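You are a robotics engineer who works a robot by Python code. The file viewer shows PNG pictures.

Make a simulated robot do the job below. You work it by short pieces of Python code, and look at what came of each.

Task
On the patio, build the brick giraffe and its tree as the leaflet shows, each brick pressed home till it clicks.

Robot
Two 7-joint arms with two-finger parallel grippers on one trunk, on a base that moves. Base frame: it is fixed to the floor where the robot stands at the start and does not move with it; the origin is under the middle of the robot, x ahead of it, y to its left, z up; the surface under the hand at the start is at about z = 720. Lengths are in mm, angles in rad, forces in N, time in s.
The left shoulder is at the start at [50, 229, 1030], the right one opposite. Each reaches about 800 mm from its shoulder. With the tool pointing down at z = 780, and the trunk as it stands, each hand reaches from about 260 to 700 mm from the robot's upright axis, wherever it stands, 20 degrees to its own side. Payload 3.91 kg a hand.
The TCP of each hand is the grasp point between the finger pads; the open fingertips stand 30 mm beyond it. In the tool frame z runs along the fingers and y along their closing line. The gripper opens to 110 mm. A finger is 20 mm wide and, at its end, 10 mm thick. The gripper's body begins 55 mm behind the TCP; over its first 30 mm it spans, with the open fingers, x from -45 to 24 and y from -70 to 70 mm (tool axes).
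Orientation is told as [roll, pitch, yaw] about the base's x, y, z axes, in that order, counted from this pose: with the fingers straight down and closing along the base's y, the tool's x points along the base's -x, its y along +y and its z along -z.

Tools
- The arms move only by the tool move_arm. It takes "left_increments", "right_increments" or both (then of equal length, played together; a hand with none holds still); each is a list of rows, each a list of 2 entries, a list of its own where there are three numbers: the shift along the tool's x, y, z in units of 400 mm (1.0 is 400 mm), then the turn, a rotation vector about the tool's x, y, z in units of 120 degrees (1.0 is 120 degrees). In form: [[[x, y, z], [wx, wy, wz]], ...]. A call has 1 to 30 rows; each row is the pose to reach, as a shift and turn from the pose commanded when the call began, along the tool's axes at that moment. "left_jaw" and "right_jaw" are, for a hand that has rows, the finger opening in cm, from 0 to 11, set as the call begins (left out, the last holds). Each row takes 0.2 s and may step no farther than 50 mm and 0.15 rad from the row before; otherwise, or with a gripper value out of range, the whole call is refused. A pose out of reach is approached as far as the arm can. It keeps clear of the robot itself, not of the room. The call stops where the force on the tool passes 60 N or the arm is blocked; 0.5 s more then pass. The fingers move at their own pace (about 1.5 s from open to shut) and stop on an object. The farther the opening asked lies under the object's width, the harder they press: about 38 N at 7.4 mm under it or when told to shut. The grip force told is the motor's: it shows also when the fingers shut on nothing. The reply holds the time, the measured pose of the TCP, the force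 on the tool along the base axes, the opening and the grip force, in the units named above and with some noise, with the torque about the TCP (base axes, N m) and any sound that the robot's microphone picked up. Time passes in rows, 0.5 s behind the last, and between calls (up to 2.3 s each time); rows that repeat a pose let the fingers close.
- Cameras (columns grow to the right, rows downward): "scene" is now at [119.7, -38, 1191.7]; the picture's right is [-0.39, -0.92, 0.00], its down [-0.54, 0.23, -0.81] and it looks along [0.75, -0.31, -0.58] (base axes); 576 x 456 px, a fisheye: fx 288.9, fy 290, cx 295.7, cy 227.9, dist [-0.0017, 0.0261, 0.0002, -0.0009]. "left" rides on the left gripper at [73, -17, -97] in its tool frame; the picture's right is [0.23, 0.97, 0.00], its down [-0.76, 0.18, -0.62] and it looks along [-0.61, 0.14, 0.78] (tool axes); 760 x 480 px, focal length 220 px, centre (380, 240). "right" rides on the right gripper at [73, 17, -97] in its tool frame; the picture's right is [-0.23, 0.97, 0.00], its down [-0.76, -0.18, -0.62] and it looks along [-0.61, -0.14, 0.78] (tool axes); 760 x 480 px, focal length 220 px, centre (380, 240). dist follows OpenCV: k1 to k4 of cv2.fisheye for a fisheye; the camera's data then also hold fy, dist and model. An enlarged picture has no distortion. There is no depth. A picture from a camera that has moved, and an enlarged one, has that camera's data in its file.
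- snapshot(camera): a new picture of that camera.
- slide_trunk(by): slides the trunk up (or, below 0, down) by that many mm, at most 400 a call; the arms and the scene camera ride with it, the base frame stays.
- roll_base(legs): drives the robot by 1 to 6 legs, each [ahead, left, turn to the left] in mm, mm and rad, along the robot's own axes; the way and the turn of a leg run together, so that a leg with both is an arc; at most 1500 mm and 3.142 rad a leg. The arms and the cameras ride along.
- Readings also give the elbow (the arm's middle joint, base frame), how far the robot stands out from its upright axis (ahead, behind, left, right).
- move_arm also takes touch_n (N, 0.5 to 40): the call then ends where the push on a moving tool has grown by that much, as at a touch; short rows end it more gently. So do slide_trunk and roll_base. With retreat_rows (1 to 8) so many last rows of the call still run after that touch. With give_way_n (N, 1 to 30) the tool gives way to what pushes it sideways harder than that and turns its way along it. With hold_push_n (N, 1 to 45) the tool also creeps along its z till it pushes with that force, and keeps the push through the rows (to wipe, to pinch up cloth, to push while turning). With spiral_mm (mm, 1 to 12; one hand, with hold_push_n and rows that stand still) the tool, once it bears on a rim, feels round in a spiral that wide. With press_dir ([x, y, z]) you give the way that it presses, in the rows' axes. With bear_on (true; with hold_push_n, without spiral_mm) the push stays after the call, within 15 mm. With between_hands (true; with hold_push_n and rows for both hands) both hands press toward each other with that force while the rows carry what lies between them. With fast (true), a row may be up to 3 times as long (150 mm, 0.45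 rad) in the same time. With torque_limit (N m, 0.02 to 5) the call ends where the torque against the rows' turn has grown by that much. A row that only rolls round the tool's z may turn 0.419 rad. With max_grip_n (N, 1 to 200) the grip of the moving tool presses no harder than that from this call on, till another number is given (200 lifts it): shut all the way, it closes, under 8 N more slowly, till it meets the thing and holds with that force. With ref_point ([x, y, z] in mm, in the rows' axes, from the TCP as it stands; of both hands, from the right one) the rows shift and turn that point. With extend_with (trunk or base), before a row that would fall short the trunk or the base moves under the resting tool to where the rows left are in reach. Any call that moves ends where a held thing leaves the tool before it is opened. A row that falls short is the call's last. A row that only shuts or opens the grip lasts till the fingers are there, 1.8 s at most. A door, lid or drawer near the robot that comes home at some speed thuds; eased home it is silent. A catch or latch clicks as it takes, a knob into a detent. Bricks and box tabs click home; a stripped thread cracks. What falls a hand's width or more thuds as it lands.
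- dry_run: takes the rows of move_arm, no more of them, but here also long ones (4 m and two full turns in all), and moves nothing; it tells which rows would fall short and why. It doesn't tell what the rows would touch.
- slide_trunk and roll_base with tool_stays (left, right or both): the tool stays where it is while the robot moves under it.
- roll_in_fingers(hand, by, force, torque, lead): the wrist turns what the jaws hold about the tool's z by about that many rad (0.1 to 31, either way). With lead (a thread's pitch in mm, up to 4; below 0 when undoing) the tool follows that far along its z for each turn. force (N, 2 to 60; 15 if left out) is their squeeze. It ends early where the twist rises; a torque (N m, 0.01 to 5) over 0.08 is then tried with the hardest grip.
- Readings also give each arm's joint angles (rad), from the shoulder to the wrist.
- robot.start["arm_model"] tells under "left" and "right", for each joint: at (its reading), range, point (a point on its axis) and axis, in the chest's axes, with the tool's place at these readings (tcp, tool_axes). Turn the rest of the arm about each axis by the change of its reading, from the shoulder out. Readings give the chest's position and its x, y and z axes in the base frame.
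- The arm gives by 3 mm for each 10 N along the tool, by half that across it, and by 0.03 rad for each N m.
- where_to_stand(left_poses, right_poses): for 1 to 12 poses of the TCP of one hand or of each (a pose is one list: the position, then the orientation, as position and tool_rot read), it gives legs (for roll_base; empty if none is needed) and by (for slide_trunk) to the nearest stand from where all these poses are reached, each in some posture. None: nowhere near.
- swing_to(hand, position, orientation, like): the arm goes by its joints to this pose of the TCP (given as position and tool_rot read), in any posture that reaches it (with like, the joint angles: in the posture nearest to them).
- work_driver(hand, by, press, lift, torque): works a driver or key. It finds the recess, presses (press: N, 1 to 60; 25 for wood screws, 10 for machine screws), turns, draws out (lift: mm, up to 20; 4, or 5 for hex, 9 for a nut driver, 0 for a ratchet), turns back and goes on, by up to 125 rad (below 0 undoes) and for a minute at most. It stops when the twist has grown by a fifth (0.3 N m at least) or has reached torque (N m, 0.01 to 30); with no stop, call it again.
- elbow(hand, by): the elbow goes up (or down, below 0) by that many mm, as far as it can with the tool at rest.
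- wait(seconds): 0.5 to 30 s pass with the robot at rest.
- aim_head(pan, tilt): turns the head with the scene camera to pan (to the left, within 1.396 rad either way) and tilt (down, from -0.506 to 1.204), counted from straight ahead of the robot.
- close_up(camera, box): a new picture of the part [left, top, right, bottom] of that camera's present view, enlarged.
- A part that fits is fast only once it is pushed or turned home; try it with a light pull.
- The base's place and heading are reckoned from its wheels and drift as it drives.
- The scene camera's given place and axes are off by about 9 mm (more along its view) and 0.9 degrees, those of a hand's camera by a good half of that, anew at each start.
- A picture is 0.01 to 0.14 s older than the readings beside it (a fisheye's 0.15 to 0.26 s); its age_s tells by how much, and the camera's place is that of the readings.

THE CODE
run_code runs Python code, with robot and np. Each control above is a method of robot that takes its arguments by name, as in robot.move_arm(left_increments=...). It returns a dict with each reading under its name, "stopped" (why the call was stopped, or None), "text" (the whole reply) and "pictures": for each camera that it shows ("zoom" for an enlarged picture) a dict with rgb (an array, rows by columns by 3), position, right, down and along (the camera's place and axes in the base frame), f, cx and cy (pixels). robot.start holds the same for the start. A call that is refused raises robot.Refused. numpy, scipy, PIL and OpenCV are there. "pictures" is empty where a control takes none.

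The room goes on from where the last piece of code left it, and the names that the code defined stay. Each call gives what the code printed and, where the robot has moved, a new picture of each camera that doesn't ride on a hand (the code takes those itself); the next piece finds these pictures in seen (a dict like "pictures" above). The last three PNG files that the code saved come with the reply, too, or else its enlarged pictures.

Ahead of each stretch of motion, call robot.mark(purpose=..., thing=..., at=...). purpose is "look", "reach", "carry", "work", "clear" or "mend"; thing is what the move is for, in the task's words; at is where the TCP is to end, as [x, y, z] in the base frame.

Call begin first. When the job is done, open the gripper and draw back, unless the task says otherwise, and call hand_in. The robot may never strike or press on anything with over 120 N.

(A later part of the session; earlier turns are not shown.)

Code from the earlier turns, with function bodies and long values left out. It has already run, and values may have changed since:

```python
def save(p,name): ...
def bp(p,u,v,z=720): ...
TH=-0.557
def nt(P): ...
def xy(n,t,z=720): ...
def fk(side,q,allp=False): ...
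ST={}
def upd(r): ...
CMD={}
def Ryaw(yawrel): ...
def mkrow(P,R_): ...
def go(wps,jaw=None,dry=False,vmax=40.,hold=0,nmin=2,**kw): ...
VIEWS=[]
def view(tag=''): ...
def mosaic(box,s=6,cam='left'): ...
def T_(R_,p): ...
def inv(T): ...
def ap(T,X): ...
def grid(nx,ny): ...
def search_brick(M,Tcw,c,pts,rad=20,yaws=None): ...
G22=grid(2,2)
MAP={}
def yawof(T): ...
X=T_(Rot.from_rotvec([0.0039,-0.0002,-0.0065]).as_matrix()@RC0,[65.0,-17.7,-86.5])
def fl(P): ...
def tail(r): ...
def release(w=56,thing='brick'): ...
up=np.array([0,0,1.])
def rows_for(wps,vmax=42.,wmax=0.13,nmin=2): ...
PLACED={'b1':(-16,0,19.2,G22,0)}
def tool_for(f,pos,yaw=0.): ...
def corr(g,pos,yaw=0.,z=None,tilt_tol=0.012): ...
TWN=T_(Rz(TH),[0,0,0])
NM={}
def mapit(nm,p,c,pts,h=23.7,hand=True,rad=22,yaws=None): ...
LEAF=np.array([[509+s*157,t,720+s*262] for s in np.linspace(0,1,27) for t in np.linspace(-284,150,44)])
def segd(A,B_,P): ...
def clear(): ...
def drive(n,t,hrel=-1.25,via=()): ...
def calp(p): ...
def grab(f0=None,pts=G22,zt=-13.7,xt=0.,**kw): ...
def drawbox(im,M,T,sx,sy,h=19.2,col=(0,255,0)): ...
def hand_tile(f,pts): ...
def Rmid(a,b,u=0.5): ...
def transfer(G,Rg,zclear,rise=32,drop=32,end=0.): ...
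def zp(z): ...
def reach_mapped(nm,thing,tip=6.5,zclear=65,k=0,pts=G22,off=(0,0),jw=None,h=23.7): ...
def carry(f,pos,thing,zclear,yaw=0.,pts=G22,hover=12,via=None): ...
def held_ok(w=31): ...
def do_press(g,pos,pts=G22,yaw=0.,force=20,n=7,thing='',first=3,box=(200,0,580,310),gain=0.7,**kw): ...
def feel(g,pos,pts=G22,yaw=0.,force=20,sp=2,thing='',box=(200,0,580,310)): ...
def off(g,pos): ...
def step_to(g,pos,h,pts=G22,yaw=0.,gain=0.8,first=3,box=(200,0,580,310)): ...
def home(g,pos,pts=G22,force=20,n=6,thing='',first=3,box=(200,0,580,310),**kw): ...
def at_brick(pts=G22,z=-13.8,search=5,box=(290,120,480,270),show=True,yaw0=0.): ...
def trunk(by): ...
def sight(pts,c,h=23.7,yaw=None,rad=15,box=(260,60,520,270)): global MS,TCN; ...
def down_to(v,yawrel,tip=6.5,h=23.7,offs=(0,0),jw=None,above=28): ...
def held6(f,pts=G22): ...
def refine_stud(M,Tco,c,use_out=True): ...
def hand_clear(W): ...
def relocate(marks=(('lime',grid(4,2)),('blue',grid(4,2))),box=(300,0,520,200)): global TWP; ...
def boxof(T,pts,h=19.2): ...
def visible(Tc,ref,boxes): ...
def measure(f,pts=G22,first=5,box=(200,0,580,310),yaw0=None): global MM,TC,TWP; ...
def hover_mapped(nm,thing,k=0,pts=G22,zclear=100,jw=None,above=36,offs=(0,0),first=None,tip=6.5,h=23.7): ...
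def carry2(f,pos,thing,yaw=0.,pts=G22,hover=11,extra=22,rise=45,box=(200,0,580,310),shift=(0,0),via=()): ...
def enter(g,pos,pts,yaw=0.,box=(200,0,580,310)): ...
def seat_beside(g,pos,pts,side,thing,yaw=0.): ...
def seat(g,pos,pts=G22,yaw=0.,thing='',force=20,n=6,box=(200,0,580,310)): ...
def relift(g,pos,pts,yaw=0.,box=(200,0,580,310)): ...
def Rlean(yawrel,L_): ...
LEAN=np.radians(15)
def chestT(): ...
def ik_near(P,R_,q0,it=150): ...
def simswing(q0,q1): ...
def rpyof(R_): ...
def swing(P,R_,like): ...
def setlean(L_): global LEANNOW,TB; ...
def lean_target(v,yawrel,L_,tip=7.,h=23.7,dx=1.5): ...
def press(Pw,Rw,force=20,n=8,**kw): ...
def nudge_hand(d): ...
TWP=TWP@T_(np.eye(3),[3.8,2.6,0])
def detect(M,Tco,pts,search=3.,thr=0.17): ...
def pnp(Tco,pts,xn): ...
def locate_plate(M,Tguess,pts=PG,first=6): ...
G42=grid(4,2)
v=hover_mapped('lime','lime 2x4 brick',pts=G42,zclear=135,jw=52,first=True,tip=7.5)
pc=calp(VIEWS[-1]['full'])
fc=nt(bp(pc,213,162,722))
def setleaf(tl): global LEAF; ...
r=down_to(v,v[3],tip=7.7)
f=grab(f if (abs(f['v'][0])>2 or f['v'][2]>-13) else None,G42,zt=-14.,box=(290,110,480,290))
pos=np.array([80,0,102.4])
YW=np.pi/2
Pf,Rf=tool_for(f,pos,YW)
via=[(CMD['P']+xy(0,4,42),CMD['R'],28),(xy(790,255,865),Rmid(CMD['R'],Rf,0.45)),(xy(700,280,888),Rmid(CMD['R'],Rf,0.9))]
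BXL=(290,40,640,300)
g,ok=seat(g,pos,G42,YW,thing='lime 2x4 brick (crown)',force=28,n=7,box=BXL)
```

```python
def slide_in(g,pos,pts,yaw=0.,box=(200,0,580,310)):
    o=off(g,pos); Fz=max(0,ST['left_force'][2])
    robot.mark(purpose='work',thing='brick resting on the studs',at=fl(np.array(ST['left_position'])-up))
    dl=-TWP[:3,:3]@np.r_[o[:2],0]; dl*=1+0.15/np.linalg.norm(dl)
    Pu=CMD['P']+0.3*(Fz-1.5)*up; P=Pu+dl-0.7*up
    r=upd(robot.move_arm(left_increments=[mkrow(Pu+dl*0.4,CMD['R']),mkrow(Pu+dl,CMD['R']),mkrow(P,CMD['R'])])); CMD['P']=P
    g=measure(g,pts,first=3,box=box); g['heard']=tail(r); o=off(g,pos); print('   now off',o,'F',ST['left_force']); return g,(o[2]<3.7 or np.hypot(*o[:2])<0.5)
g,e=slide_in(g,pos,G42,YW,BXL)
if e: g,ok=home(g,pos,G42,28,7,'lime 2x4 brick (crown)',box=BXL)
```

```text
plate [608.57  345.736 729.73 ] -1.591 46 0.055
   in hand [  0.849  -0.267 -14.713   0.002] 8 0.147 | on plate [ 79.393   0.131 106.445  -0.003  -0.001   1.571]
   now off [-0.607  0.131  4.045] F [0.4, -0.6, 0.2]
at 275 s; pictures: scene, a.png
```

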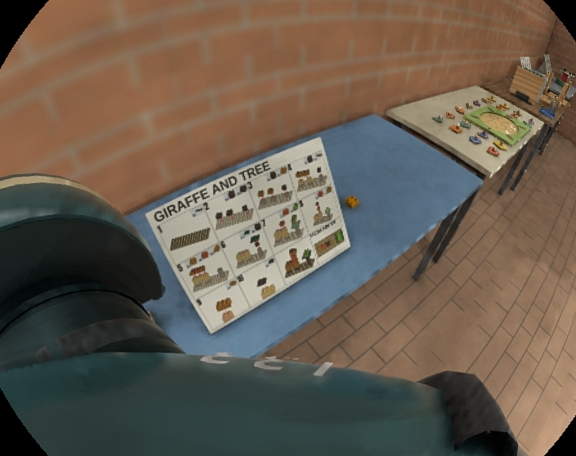

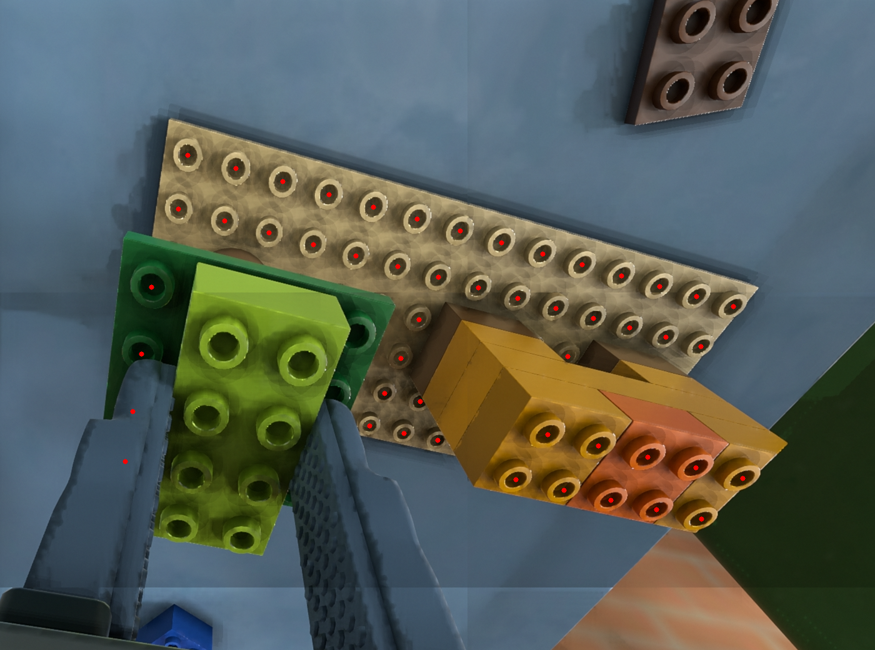

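```python
g=step_to(g,pos,2.3,G42,YW,gain=0.7,box=BXL); o=off(g,pos)
if o[2]<3.7 or np.hypot(*o[:2])<0.5: g,ok=home(g,pos,G42,28,7,'lime 2x4 brick (crown)',box=BXL)
```

```text
cmd [ 0.607 -0.131 -1.745] F [0.2, -0.1, 4.8] elbow [ 619.  378. 1319.] []
   plate [607.899 347.051 730.354] -1.5906 45 0.052
   in hand [  0.85   -0.262 -14.713   0.002] 8 0.133 | on plate [ 80.057   0.025 105.652  -0.002  -0.001   1.572]
   now off [0.057 0.025 3.252]
base [152.61  200.244] -1.265 chest z 1188.9 | tcp [604.648 267.001 848.5  ] rot [-0.003, -0.006, -0.578] yawrel -0.021 elbow [ 619.911  378.88  1315.8  ] q [0.527, 2.128, -1.803, 2.351, 0.883, -0.422, 1.841] w 30.3 F [3.0, -0.3, 27.7] grip 38.4 stopped None
    1.5 s ['heard: click'] torque [-0.02, 0.07, 0.01]
   plate [608.362 346.948 730.098] -1.5907 45 0.051
   in hand [  0.859  -0.257 -14.727   0.002] 8 0.12 | on plate [ 80.049  -0.163 102.246  -0.001  -0.005   1.572]
   SEATED [ 0.049 -0.163 -0.154]
at 277 s; pictures: scene, a.png
```

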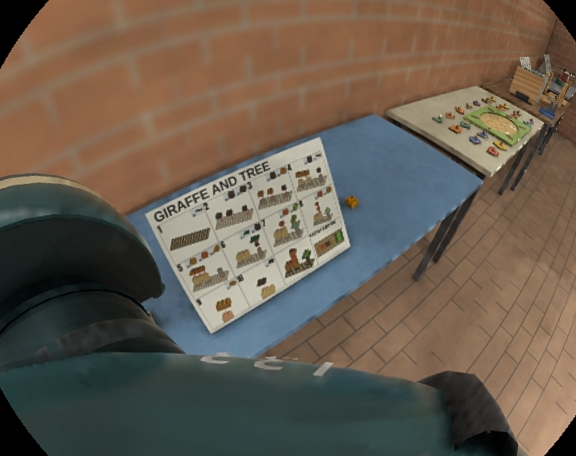

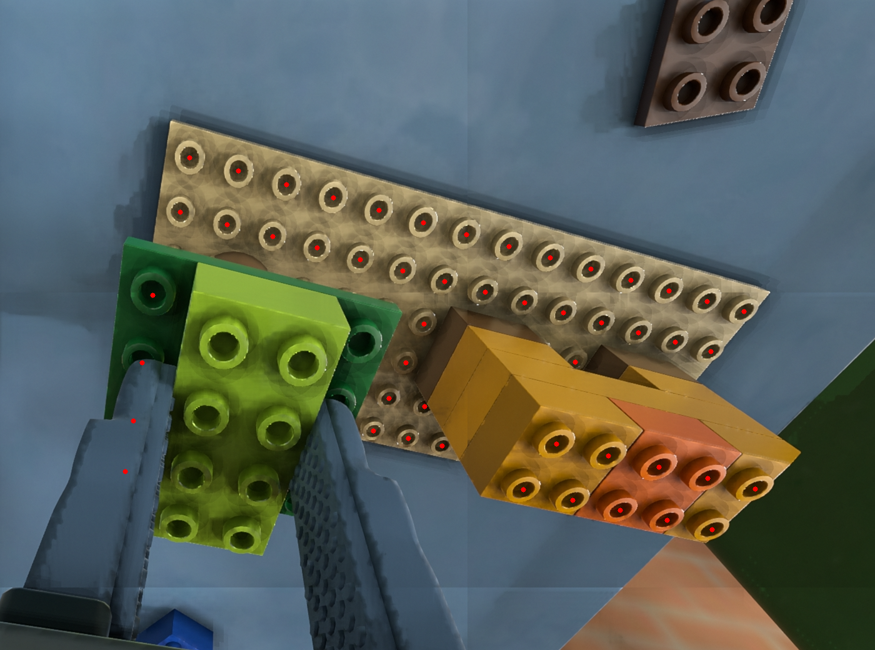

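```python
PLACED['lime']=(80,0,102.4,G42,np.pi/2)
x,y,yw,sc=search_brick(MM,TC,[MAP['bp'][0],MAP['bp'][1],0],G22,8,MAP['bp'][3]+np.arange(-0.06,0.061,0.01)); print('brown plate',x,y,yw,sc)
release(52,'lime 2x4 brick (crown)')
c=np.array([850,55.]); yg=-0.21
robot.mark(purpose='reach',thing='orange 2x2 brick',at=fl(xy(c[0],c[1],756)))
W=[(CMD['P']+30*up,CMD['R'],26),(xy(720,262,882),Ryaw(-0.08)),(xy(830,150,845),Ryaw(yg)),(xy(c[0],c[1],795),Ryaw(yg))]
hand_clear(W)
t=robot.dry_run(left_increments=rows_for(W)[0])['text']; assert t=='every row is in reach'
r=go(W); clear()
v=sight(G22,c,rad=14)
```

```text
brown plate -40.84687805608093 -101.08994362090851 0.3885022004128335 0.3984477
   unloaded F [0.4, -1.0, -1.0] []
base [152.61  200.244] -1.265 chest z 1189.8 | tcp [604.859 266.661 848.9  ] rot [-0.003, 0.001, -0.578] yawrel -0.021 elbow [ 621.371  377.67  1313.1  ] q [0.52, 2.131, -1.796, 2.356, 0.894, -0.424, 1.836] w 52.6 F [0.0, -0.1, 0.6] grip 0.0 stopped None
    []
   hand to leaflet 55, to wall 134 13 rows: every row is in reach
base [152.6 200.2] -1.265 chest z 1189.6 | tcp [850.6  55.9 794.2] rot [0.001, 0.001, -0.762] yawrel -0.205 elbow [ 680.2  265.5 1119.4] q [0.496, 1.347, -0.942, 1.138, 1.567, -1.094, 0.771] w 52.6 F [-0.9, -0.3, -0.4] grip 0.1 stopped None
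   err [ 1.   0.5 -0.8] []
   axis to leaflet: upper 197 fore 128 hand 184 body 209 cam 133 shoulder [ 385.  222. 1190.]
   seen [850.067  52.956 743.194  -0.203] 4 0.02 0.41 table 719.5
at 281 s; pictures: scene, L.png
```

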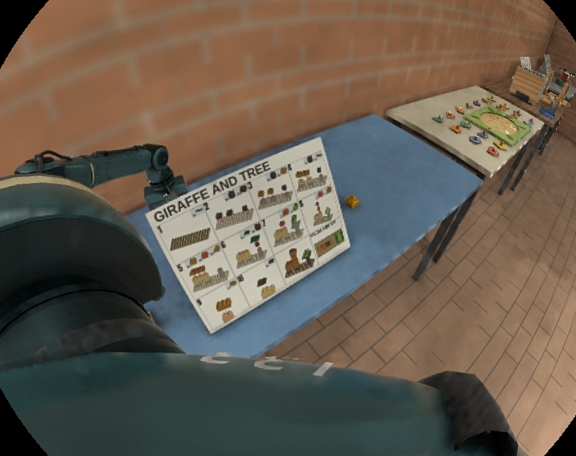

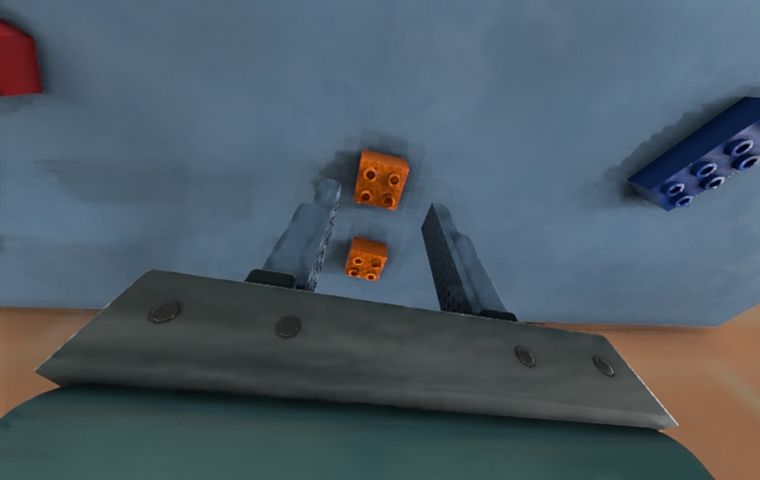

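```python
MAP['bp']=np.array([-40.85,-101.1,0,0.3885])
mapit('o3',MS,(928,45),G22)
r=down_to(v,v[3],tip=7.7); assert r is not None and not r['stopped']
f=at_brick(z=-14); print('tip',-f['v'][2]+23.7-30); assert np.abs(f['v'][:2]).max()<4.5
f=grab(f if (abs(f['v'][0])>2.2 or f['v'][2]>-12.9) else None,zt=-14.); held_ok()
pos=np.array([-16,0,96.]); YW=np.pi/2; Pf,Rf=tool_for(f,pos,YW); print(nt(Pf))
via=[(CMD['P']+xy(0,4,40),CMD['R'],28),(xy(820,200,850),Rmid(CMD['R'],Rf,0.5)),(xy(705,335,875),Rf)]
hand_clear(via+[(Pf+31*up,Rf),(Pf+11*up,Rf,20)])
BXN=(190,30,560,290)
g=carry2(f,pos,'orange 2x2 brick (neck)',yaw=YW,via=via,extra=20,box=BXN)
```

```text
o3 913.0 46.0 yaw -0.29 score 0.21
base [152.6 200.2] -1.265 chest z 1189.6 | tcp [849.8  52.8 756.2] rot [0.001, -0.001, -0.764] yawrel -0.207 elbow [ 681.   251.7 1094.3] q [0.482, 1.253, -0.949, 1.028, 1.543, -1.047, 0.733] w 52.6 F [0.1, -0.3, 0.2] grip 0.1 stopped None
   err [ 0.8 -0.3 -1.7] []
   axis to leaflet: upper 169 fore 107 hand 187 body 227 cam 152 shoulder [ 385.  222. 1190.]
   in hand [ -0.524  -0.297 -12.803   0.004] 4 0.052 0.41
tip 6.502869535886994
base [152.61  200.244] -1.265 chest z 1189.6 | tcp [850.932  51.056 755.4  ] rot [0.0, -0.002, -0.757] yawrel -0.2 elbow [ 677.369  250.677 1096.4  ] q [0.482, 1.257, -0.949, 1.033, 1.543, -1.049, 0.74] w 30.7 F [-0.8, 0.9, -0.2] grip 38.4 stopped None
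    []
   in hand [ -0.854  -0.227 -13.195   0.002] 4 0.105 0.39
[609.54  363.153 839.293]
   hand to leaflet 78, to wall 136 16 rows: every row is in reach
base [152.6 200.2] -1.265 chest z 1189.5 | tcp [609.3 362.8 847.8] rot [0.002, -0.003, -0.578] yawrel -0.021 elbow [ 644.3  317.5 1333.3] q [0.056, 2.117, -1.85, 2.234, 2.112, 0.211, 0.539] w 30.7 F [0.2, -0.6, 0.2] grip 37.8 stopped None
   err [-0.4 -0.1 -2.5] []
   axis to leaflet: upper 345 fore 248 hand 235 body 176 cam 240 shoulder [ 386.  222. 1190.]
   plate [608.459 346.549 731.088] -1.5887 56 0.059
   in hand [ -0.762  -0.181 -13.418  -0.   ] 4 0.041 | on plate [-16.583  -0.446 103.917   0.001   0.002   1.569]
at 287 s; pictures: scene, a.png
```

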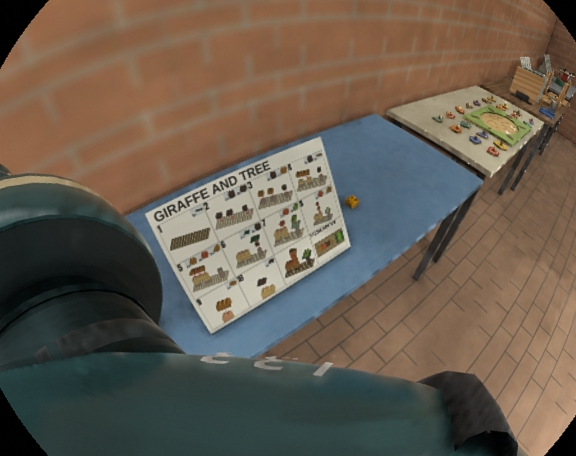

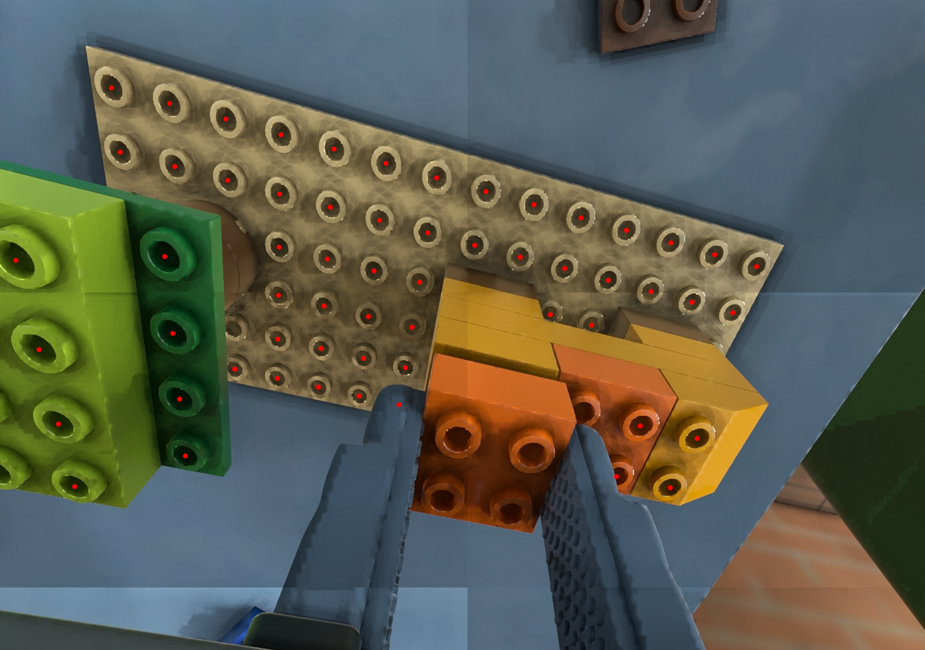

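```python
def seat(g,pos,pts=G22,yaw=0.,thing='',force=20,n=6,box=(200,0,580,310)):
    ext=np.linalg.norm(pts,axis=1).max()
    def err(g): return np.hypot(*off(g,pos)[:2])+abs(corr(g,pos,yaw)[3][2])*min(ext,25)*0.5
    def entered(g): o=off(g,pos); return o[2]<3.65 or (np.hypot(*o[:2])<0.45 and ST['left_force'][2]>1.5)
    if err(g)>0.9 or off(g,pos)[2]>9: g=step_to(g,pos,6.0,pts,yaw,box=box)
    if err(g)>1.6: g=step_to(g,pos,5.3,pts,yaw,box=box)
    g=step_to(g,pos,2.4,pts,yaw,box=box)
    for k in range(3):
        if entered(g): break
        if ST['left_force'][2]>2.0: g,_=slide_in(g,pos,pts,yaw,box)
        else: g=step_to(g,pos,2.3,pts,yaw,gain=0.7,box=box)
    if not entered(g): print('NOT ENTERED'); return g,False
    return home(g,pos,pts,force,n,thing,box=box)
g,ok=seat(g,pos,G22,YW,thing='orange 2x2 brick (neck)',box=BXN)
```

```text
cmd [ 0.583  0.446 -5.517] F [-0.5, -0.8, 3.2] elbow [ 647.  318. 1329.] []
   plate [607.071 346.478 729.95 ] -1.5908 55 0.062
   in hand [ -0.775  -0.182 -13.4     0.   ] 4 0.036 | on plate [-15.815   1.541  99.979  -0.      0.003   1.57 ]
   now off [0.185 1.541 3.979]
   plate [607.887 346.859 730.951] -1.5865 55 0.058
   in hand [ -0.734  -0.177 -13.461  -0.   ] 4 0.044 | on plate [-16.212   0.139  99.251   0.001   0.001   1.567]
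   now off [-0.212  0.139  3.251] F [-0.3, -1.3, 1.9]
base [152.61  200.244] -1.265 chest z 1189.5 | tcp [606.911 363.245 840.1  ] rot [0.003, -0.005, -0.578] yawrel -0.021 elbow [ 650.794  316.238 1319.9  ] q [0.031, 2.079, -1.836, 2.215, 2.135, 0.237, 0.531] w 30.7 F [0.6, -0.7, 20.9] grip 37.9 stopped None
    1.3 s ['heard: click'] torque [-0.07, 0.14, -0.03]
   plate [606.136 347.839 730.049] -1.5882 55 0.066
   in hand [ -0.765  -0.188 -13.413   0.   ] 4 0.037 | on plate [-16.119  -0.013  95.778   0.003  -0.001   1.567]
   SEATED [-0.119 -0.013 -0.222]
at 290 s; pictures: scene, a.png
```

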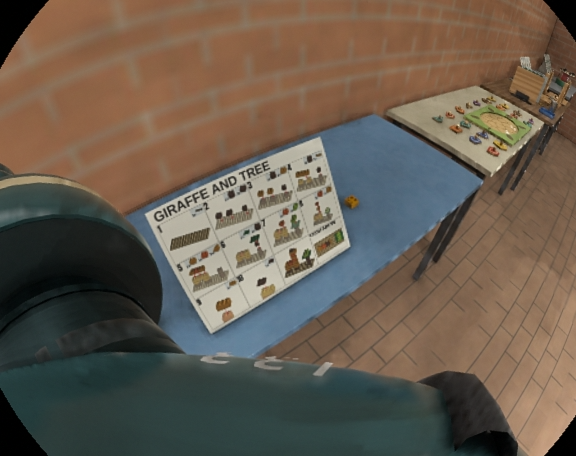

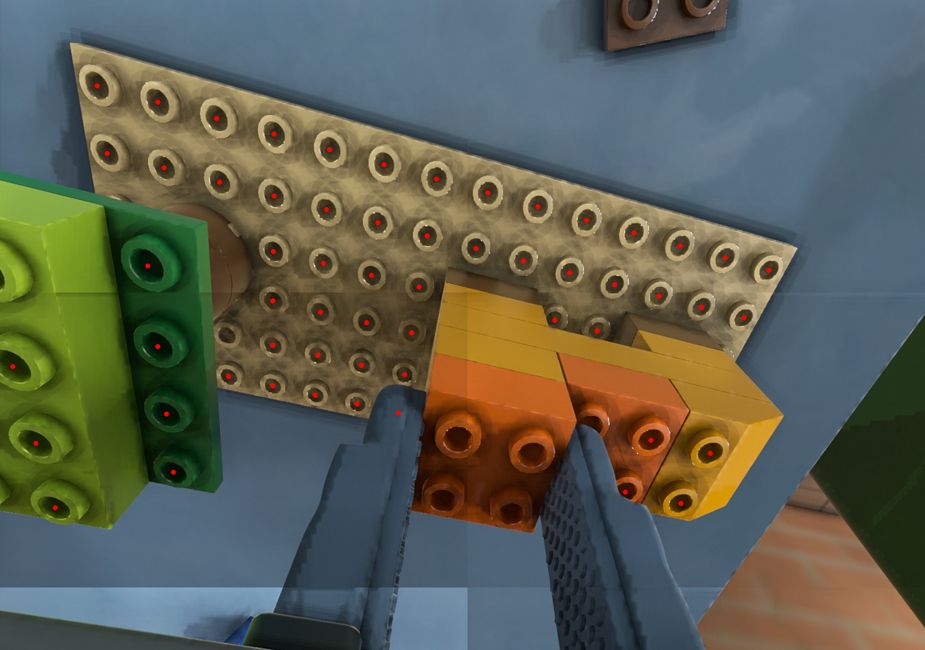

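```python
PLACED['o2']=(-16,0,96.,G22,0)
release(52,'orange 2x2 brick (neck)')
c=np.array([635,-424.]); yg=0.0
robot.mark(purpose='reach',thing='yellow 2x2 brick',at=fl(xy(c[0],c[1],756)))
W=[(CMD['P']+32*up,CMD['R'],26),(xy(720,325,885),Ryaw(yg)),(xy(835,175,880),Ryaw(yg))]
hand_clear(W)
print(robot.dry_run(left_increments=rows_for(W+[(xy(700,165,830),Ryaw(yg)),(xy(633,175,790),Ryaw(yg)),(xy(633,175,756),Ryaw(yg))])[0])['text'])
```

```text
unloaded F [0.1, -0.4, 3.0] []
base [152.61  200.244] -1.265 chest z 1188.2 | tcp [607.368 363.647 838.6  ] rot [0.003, -0.004, -0.579] yawrel -0.022 elbow [ 651.262  317.001 1324.   ] q [0.024, 2.079, -1.833, 2.217, 2.138, 0.241, 0.527] w 52.4 F [0.7, 0.1, 0.0] grip 0.0 stopped None
    []
   hand to leaflet 68, to wall 163 11 rows: every row is in reach
every row is in reach
at 291 s; pictures: scene
```

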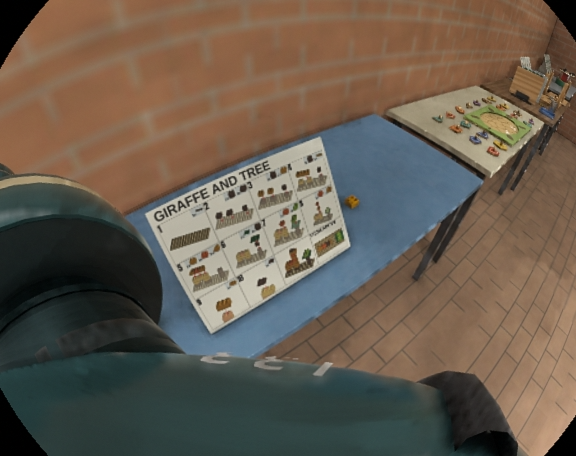

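```python
r=go(W); clear()
assert not r['stopped'] and ST['left_elbow'][2]>1150 and nt(ST['left_position'])[0]>828
r=drive(156,-400)
Vv=view('yd'); save(Vv['full'],'L.png')
```

```text
base [152.6 200.2] -1.265 chest z 1188.3 | tcp [839.1 177.4 883. ] rot [0.001, 0.007, -0.554] yawrel 0.003 elbow [ 666.7  335.3 1262.2] q [0.367, 1.874, -1.154, 1.511, 2.011, -0.866, 0.806] w 52.4 F [-0.1, -0.4, 0.1] grip 0.0 stopped None
   err [ 4.8 -0.1  3. ] []
   axis to leaflet: upper 317 fore 202 hand 181 body 176 cam 99 shoulder [ 386.  222. 1188.]
base [ 146.4 -399.8] -1.244 chest z 1189.8 | tcp [ 835.1 -416.3  882.3] rot [0.0, 0.005, -0.544] yawrel 0.013 elbow [ 657.7 -264.  1262. ] q [0.367, 1.876, -1.155, 1.511, 2.009, -0.864, 0.806] w 52.4 F [0.2, -0.2, -0.4] grip 0.0 stopped None
   []
   axis to leaflet: upper 273 fore 200 hand 203 body 178 cam 158 shoulder [ 381. -377. 1190.]
at 297 s; pictures: scene, L.png
```

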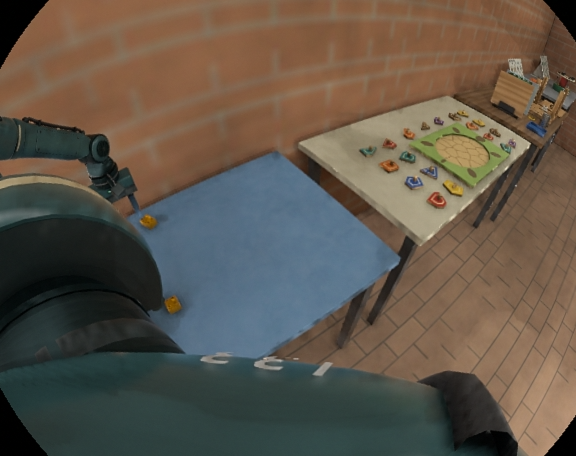

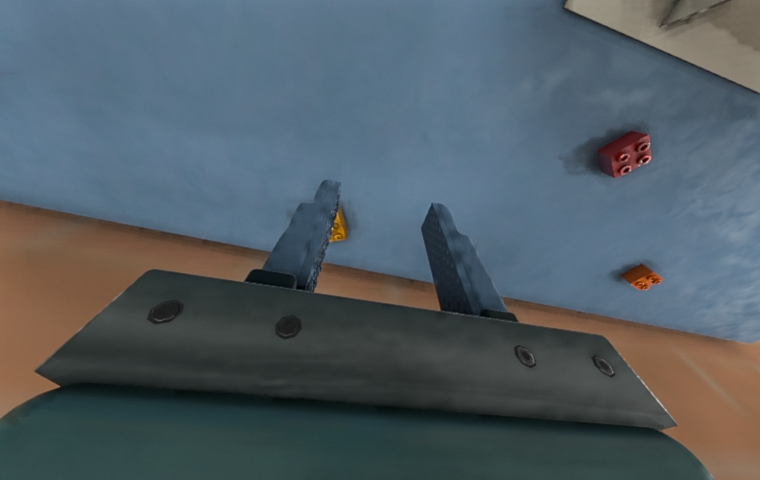

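```python
fc=nt(bp(calp(Vv['full']),566,7,722)); print(fc); setleaf(fc[1]+430)
c=fc[:2]+[-70.8,-121.1]; print(c)
W=[(xy(735,c[1]-6,850),Ryaw(0)),(xy(c[0],c[1],795),Ryaw(0))]
hand_clear(W); r=go(W); clear(); assert not r['stopped']
v=sight(G22,c,rad=12)
r=down_to(v,v[3],tip=6.5); assert r is not None and not r['stopped']
f=at_brick(z=-12.8); assert np.abs(f['v'][:2]).max()<4.5
f=grab(f if abs(f['v'][0])>2.2 else None,zt=f['v'][2]); held_ok()
```

```text
[ 701.4 -302.5  722. ]
[ 630.6 -423.6]
   hand to leaflet 49, to wall 182 7 rows: every row is in reach
base [ 146.4 -400.2] -1.244 chest z 1189.1 | tcp [ 630.5 -425.1  795.1] rot [0.0, 0.001, -0.555] yawrel 0.002 elbow [ 669.9 -277.9 1245.6] q [0.161, 1.81, -1.243, 2.15, 1.038, -0.565, 1.946] w 52.4 F [-1.0, 0.1, -0.8] grip 0.0 stopped None
   err [-0.8 -1.3  0.1] []
   axis to leaflet: upper 257 fore 111 hand 121 body 67 cam 150 shoulder [ 381. -378. 1189.]
   seen [ 627.763 -425.018  743.235    0.001] 4 0.016 0.42 table 719.5
base [ 146.4 -400.2] -1.244 chest z 1189.1 | tcp [ 627.7 -424.2  755.7] rot [0.002, 0.001, -0.555] yawrel 0.002 elbow [ 674.8 -285.6 1206.1] q [0.143, 1.684, -1.269, 2.053, 0.939, -0.562, 2.002] w 52.4 F [-0.2, 0.0, 0.7] grip 0.1 stopped None
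   err [-0.  -0.1 -0. ] []
   axis to leaflet: upper 223 fore 91 hand 121 body 76 cam 144 shoulder [ 381. -378. 1189.]
   in hand [ -0.495  -0.079 -12.505  -0.002] 4 0.045 0.39
base [ 146.392 -400.204] -1.244 chest z 1189.0 | tcp [ 627.667 -425.035  756.4  ] rot [0.002, 0.001, -0.555] yawrel 0.002 elbow [ 674.737 -281.566 1206.   ] q [0.145, 1.682, -1.269, 2.054, 0.937, -0.565, 2.004] w 30.3 F [-0.3, -0.4, -0.5] grip 37.7 stopped None
    []
   in hand [  0.136  -0.193 -12.646   0.008] 4 0.042 0.34
at 301 s; pictures: scene, L.png, a.png
```

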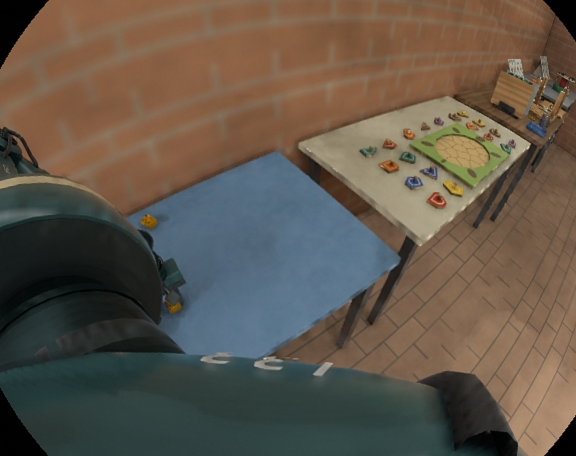

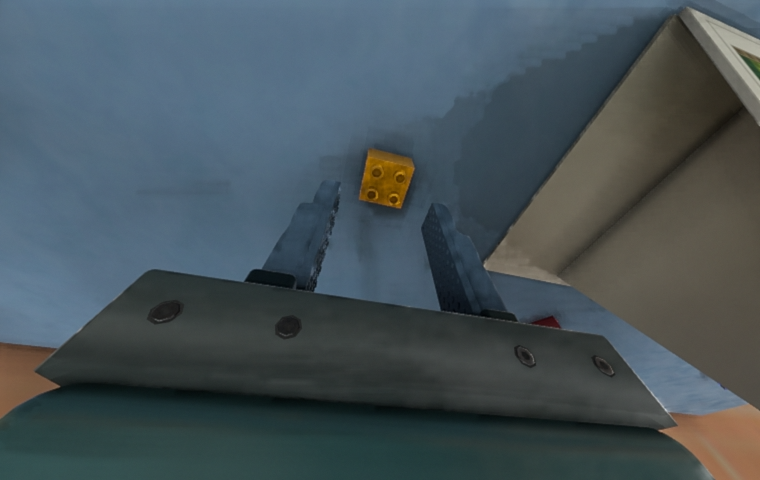

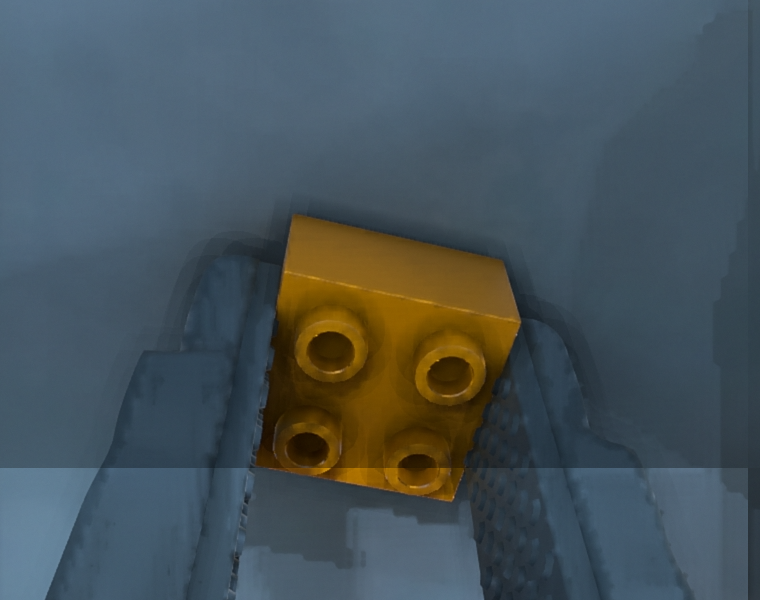

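```python
pos=np.array([-16,0,115.2])
robot.mark(purpose='carry',thing='yellow 2x2 brick (neck)',at=fl(tool_for(f,pos,YW)[0]))
W=[(CMD['P']+34*up,CMD['R'],26),(xy(735,-432,850),Ryaw(0)),(xy(838,-410,892),Ryaw(0))]
hand_clear(W); r=go(W); clear()
assert not r['stopped'] and ST['left_elbow'][2]>1150 and nt(ST['left_position'])[0]>830
r=drive(154,200)
o=relocate(marks=(('blue',grid(4,2)),),box=(420,80,620,260))
```

```text
hand to leaflet 50, to wall 160 9 rows: every row is in reach
base [ 146.4 -400.2] -1.244 chest z 1189.1 | tcp [ 836.4 -408.2  892.8] rot [0.002, 0.003, -0.555] yawrel 0.002 elbow [ 656.7 -261.2 1275. ] q [0.333, 1.915, -1.15, 1.522, 2.061, -0.85, 0.757] w 30.3 F [-0.1, 0.2, -0.1] grip 37.7 stopped None
   err [-0.4  2.3  0.8] []
   axis to leaflet: upper 282 fore 206 hand 200 body 177 cam 153 shoulder [ 381. -378. 1189.]
base [137.9 224.6] -1.239 chest z 1189.8 | tcp [827.8 225.  892.7] rot [-0.001, 0.002, -0.545] yawrel 0.012 elbow [ 648.5  368.7 1273.1] q [0.333, 1.915, -1.15, 1.524, 2.058, -0.848, 0.761] w 30.3 F [-0.6, -0.3, 0.6] grip 38.0 stopped None
   []
   axis to leaflet: upper 347 fore 213 hand 188 body 168 cam 112 shoulder [ 372.  253. 1190.]
   blue shift 2.4 -2.4 -0.01 0.25
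at 307 s; pictures: scene, L.png
```

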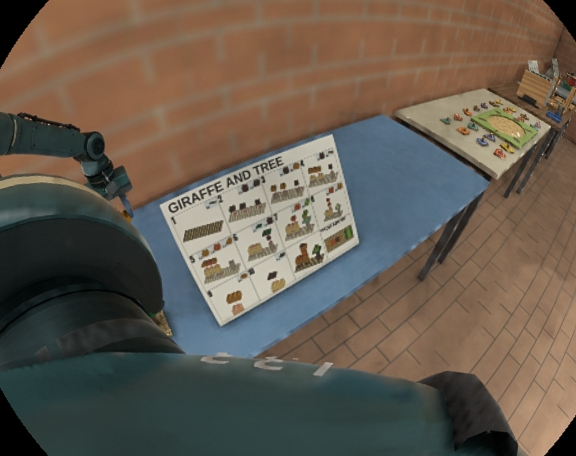

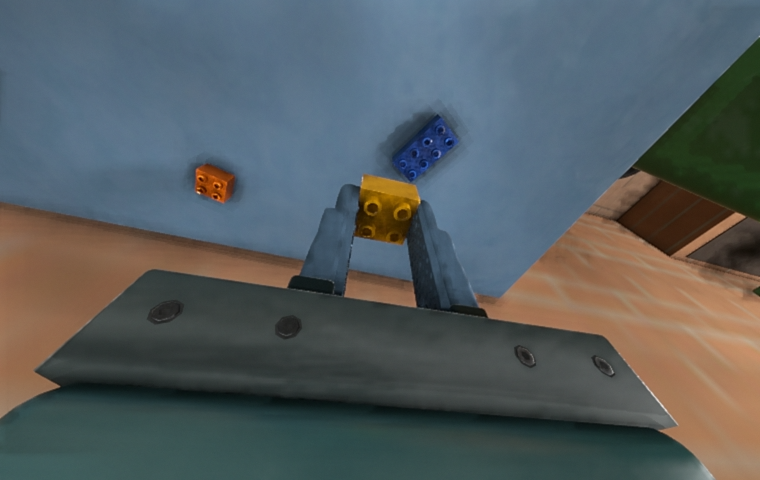

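```python
o=relocate(marks=(('blue',grid(4,2)),),box=(370,100,490,200)); assert o[0][0]>0.35
TWP=TWP@T_(np.eye(3),[o[0][1]+0.5,o[0][2]-0.5,0])
Mo=mosaic([170,145,270,220]); mapit('o3',Mo,(925,42),G22); MAP['o3']=np.r_[ap(inv(TWP),xy(*NM['o3'][:2],743))[0],NM['o3'][2]-(yawof(TWP)-TH)]; print(MAP['o3'])
setleaf(nt(TWP[:3,3])[1]-219)
Pf,Rf=tool_for(f,pos,YW); print(nt(Pf))
via=[(xy(715,335,898),Rf)]
hand_clear(via+[(Pf+31*up,Rf),(Pf+11*up,Rf,20)])
g=carry2(f,pos,'yellow 2x2 brick (neck)',yaw=YW,via=via,extra=18,box=BXN)
if g is not None and np.abs(off(g,pos)[:2]).max()<6 and off(g,pos)[2]>6: print(off(g,pos))
```

```text
blue shift 2.2 -2.2 0.0 0.4
o3 921.2 39.9 yaw -0.29 score 0.4
[299.7 323.2  13.    1.3]
[603.5 361.3 857.9]
   hand to leaflet 93, to wall 182 10 rows: every row is in reach
base [137.9 224.1] -1.239 chest z 1189.3 | tcp [603.5 359.6 869.9] rot [0.001, 0.002, -0.581] yawrel -0.024 elbow [ 624.7  312.9 1355.5] q [-0.143, 2.206, -1.606, 2.299, 2.054, 0.188, 0.702] w 30.3 F [-0.2, 1.2, -0.9] grip 37.7 stopped None
   err [-0.9 -1.5  1. ] []
   axis to leaflet: upper 365 fore 252 hand 232 body 175 cam 244 shoulder [ 373.  251. 1189.]
   plate [602.401 345.992 731.38 ] -1.5927 59 0.064
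   in hand [  0.059  -0.228 -12.456   0.004] 4 0.051 | on plate [-13.124   1.276 125.984  -0.002   0.004   1.573]
[ 2.876  1.276 10.784]
at 309 s; pictures: scene, L.png, a.png
```

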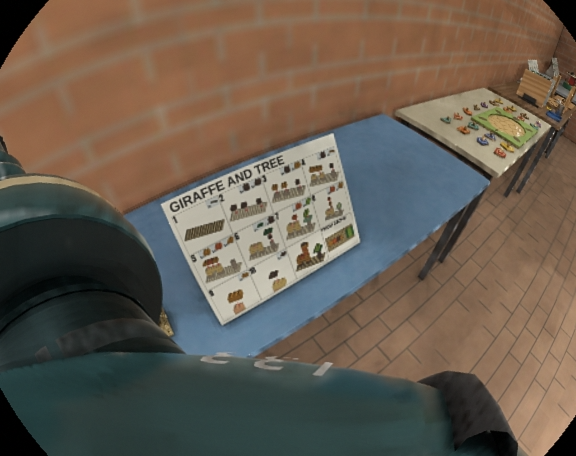

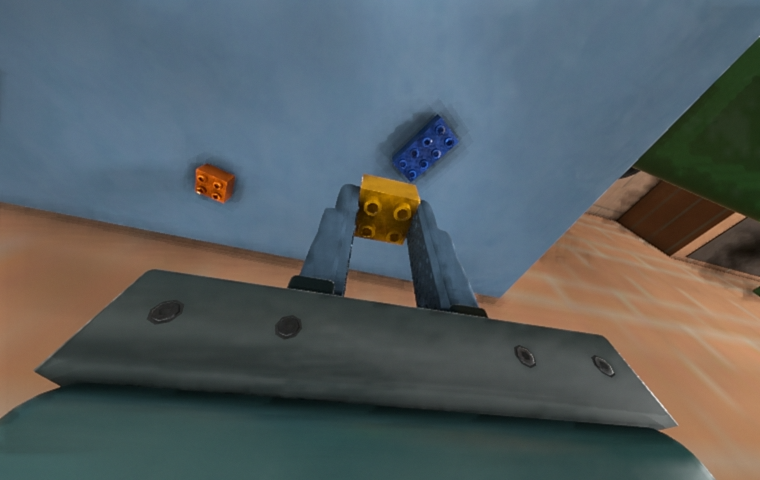

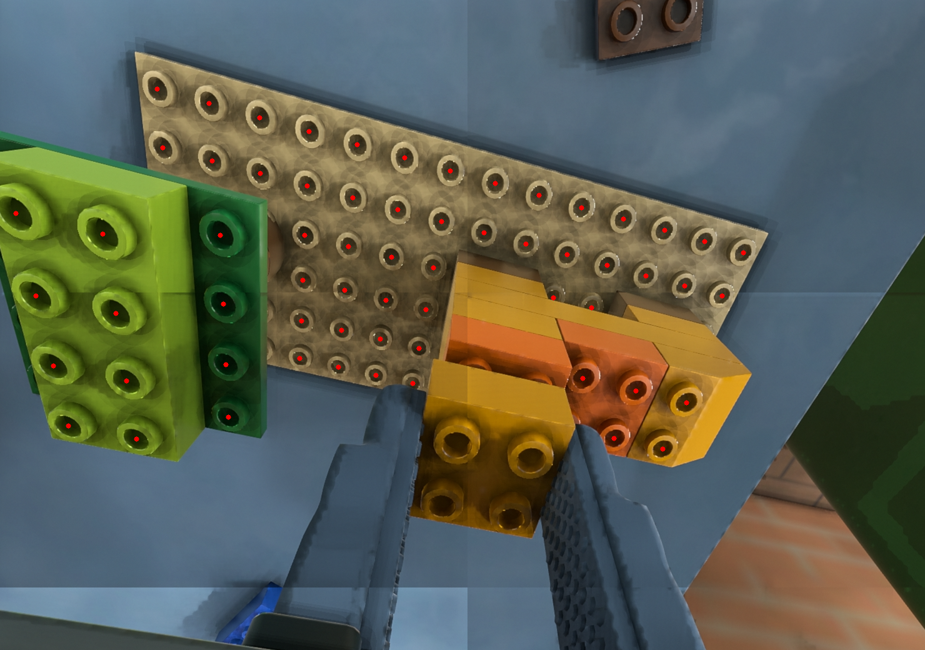

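```python
g,ok=seat(g,pos,G22,YW,thing='yellow 2x2 brick (neck)',box=BXN)
```

```text
cmd [-2.876 -1.276 -4.784] F [0.4, 0.3, 0.0] elbow [ 633.  312. 1349.] []
   plate [601.39  346.002 730.323] -1.5913 56 0.07
   in hand [  0.052  -0.226 -12.445   0.005] 4 0.049 | on plate [-15.71    0.019 121.002  -0.003   0.004   1.572]
   now off [0.29  0.019 5.802]
   cmd [-0.29  -0.019 -3.402] F [-0.9, -0.3, 5.8] elbow [ 633.  312. 1347.] []
   plate [603.03  346.972 730.538] -1.5914 56 0.06
   in hand [  0.065  -0.229 -12.466   0.004] 4 0.05 | on plate [-15.451   0.616 119.222  -0.002   0.006   1.572]
   now off [0.549 0.616 4.022]
   plate [602.565 347.099 730.426] -1.5912 55 0.072
   in hand [  0.05   -0.229 -12.446   0.004] 4 0.05 | on plate [-16.126   0.006 118.582  -0.003   0.005   1.571]
   now off [-0.126  0.006  3.382] F [0.5, 0.8, 0.1]
base [137.893 224.065] -1.239 chest z 1189.3 | tcp [601.262 363.615 857.4  ] rot [0.002, -0.001, -0.583] yawrel -0.026 elbow [ 636.293  309.446 1339.1  ] q [-0.195, 2.159, -1.581, 2.278, 2.093, 0.234, 0.674] w 30.3 F [1.1, -0.6, 18.9] grip 37.8 stopped None
    1.3 s ['heard: click'] torque [-0.05, 0.12, -0.07]
   plate [601.411 347.385 730.85 ] -1.5911 55 0.069
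   in hand [  0.067  -0.224 -12.464   0.004] 4 0.051 | on plate [-16.09   -0.172 115.071   0.      0.002   1.571]
   SEATED [-0.09  -0.172 -0.129]
at 313 s; pictures: scene, a.png
```

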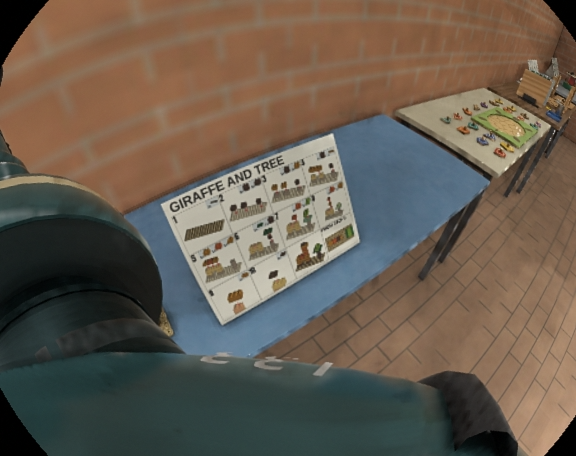

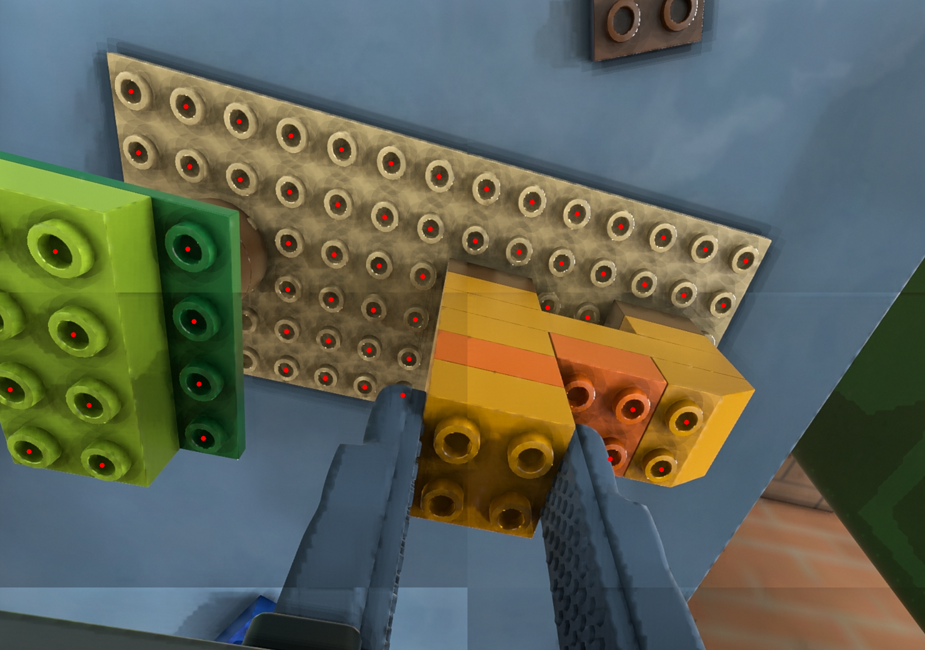

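```python
PLACED['y4']=(-16,0,115.2,G22,0)
release(54,'yellow 2x2 brick (neck)')
c=nt(ap(TWP,MAP['o3'][:3])[0]); yg=MAP['o3'][3]+yawof(TWP)-TH; print(c,yg)
G,Rg=lean_target([c[0],c[1],743.2],yg,LEAN)
robot.mark(purpose='reach',thing='orange 2x2 brick',at=fl(G))
W=[(CMD['P']+32*up,CMD['R'],26),(xy(720,325,900),Rlean(-0.1,0.05)),(xy(845,170,865),Rlean(yg,0.2)),(G+xy(-12,4,42),Rg)]
hand_clear(W); hand_clear(W+[(G,Rg,20)])
```

```text
unloaded F [-0.7, -0.2, 3.8] []
base [137.893 224.065] -1.239 chest z 1189.9 | tcp [602.205 363.613 856.9  ] rot [0.003, 0.003, -0.582] yawrel -0.025 elbow [ 635.753  309.934 1342.   ] q [-0.187, 2.159, -1.588, 2.276, 2.082, 0.229, 0.679] w 54.6 F [-1.5, -0.8, 0.4] grip 0.0 stopped None
    []
[918.43   41.221 743.801] -0.2883166271888328
   hand to leaflet 76, to wall 95 16 rows: every row is in reach
   hand to leaflet 75, to wall 83 18 rows: every row is in reach
at 314 s; pictures: scene
```

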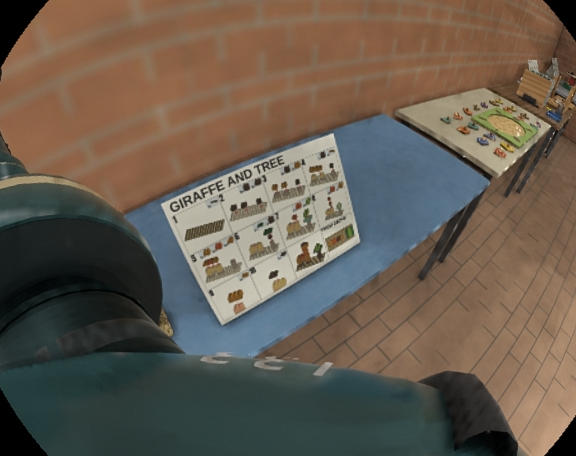

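```python
r=go(W); clear()
v=sight(G22,c[:2],rad=9)
```

```text
base [137.9 224.1] -1.239 chest z 1189.9 | tcp [901.4  44.2 798.4] rot [0.0, -0.265, -0.849] yawrel -0.292 elbow [ 667.7  271.2 1088.9] q [0.55, 1.189, -0.784, 0.97, 1.229, -1.018, 0.691] w 54.6 F [-0.6, 0.2, -0.9] grip 0.0 stopped None
   err [-0.7 -2.9  0.9] []
   axis to leaflet: upper 176 fore 113 hand 189 body 232 cam 168 shoulder [ 373.  251. 1190.]
   seen [920.251  40.911 743.121  -0.279] 4 0.044 0.4 table 719.4
at 319 s; pictures: scene, L.png
```

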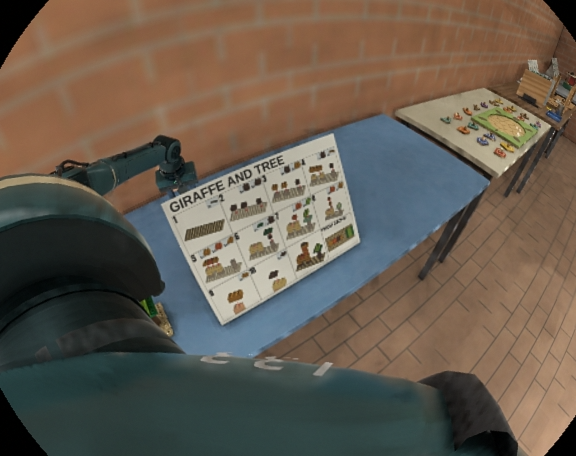

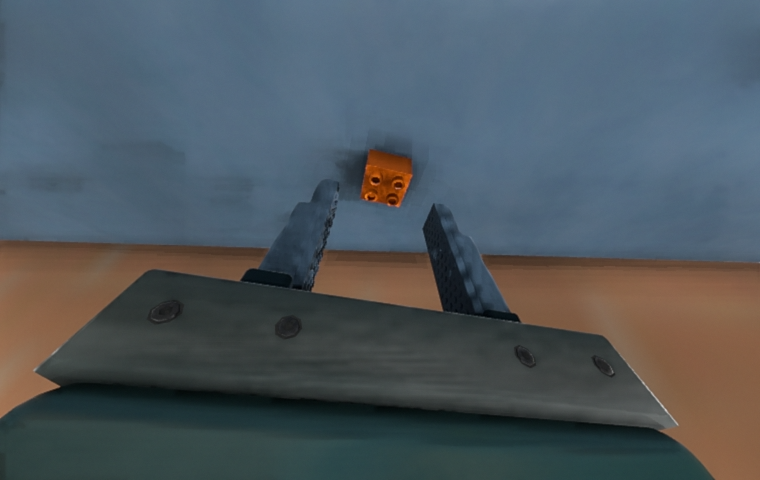

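```python
G,Rg=lean_target(v,v[3],LEAN); G=G+(CMD['P']-(TWN@inv(X@TCN))[:3,3])*0.5
qq,e=ik_near(G,Rg,ST['left_joint angles']); pts_=[nt(p) for p in ap(chestT(),fk('left',qq,True)[2])]; d_=segd(pts_[3],pts_[5],LEAF); print(pts_[3],d_,segd(pts_[1],pts_[3],LEAF))
assert d_>68
r=go([(G,Rg,18)]); clear(); assert not r['stopped']
setlean(LEAN)
f=at_brick(z=-12.3,search=11); assert abs(f['v'][0]-6)<4.5 and abs(f['v'][1])<5
f=grab(None,zt=f['v'][2],search=11); held_ok()
pos=np.array([-16,0,134.4]); Pf,Rf=tool_for(f,pos,0); print(nt(Pf))
via=[(CMD['P']+xy(-12,4,42),CMD['R'],26),(xy(845,175,875),Rlean(-0.7,LEAN)),(xy(725,330,912),Rlean(-1.35,LEAN))]
hand_clear(via+[(Pf+29*up,Rf),(Pf+11*up,Rf,20)])
```

```text
[ 653.634  232.924 1058.228] 82.87350086393334 130.16884908557572
base [137.9 224.1] -1.239 chest z 1189.9 | tcp [912.   43.2 756.7] rot [-0.003, -0.262, -0.838] yawrel -0.281 elbow [ 652.1  237.  1056.5] q [0.597, 1.047, -0.782, 0.724, 1.211, -0.953, 0.564] w 54.6 F [0.3, 0.0, -0.3] grip 0.1 stopped None
   err [-1.4  0.3  1.9] []
   axis to leaflet: upper 134 fore 85 hand 204 body 263 cam 198 shoulder [ 373.  251. 1190.]
   in hand [  8.22   -0.897 -13.407  -0.003] 4 0.016 0.4
base [137.893 224.065] -1.239 chest z 1189.9 | tcp [912.156  43.358 756.4  ] rot [-0.001, -0.263, -0.84] yawrel -0.283 elbow [ 652.056  237.033 1056.5  ] q [0.597, 1.045, -0.782, 0.724, 1.21, -0.951, 0.564] w 30.6 F [-0.3, 0.3, -0.5] grip 37.8 stopped None
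    []
   in hand [  8.523  -0.222 -13.373   0.007] 4 0.038 0.4
[602.186 371.896 878.623]
   hand to leaflet 96, to wall 86 18 rows: every row is in reach
at 321 s; pictures: scene, a.png
```

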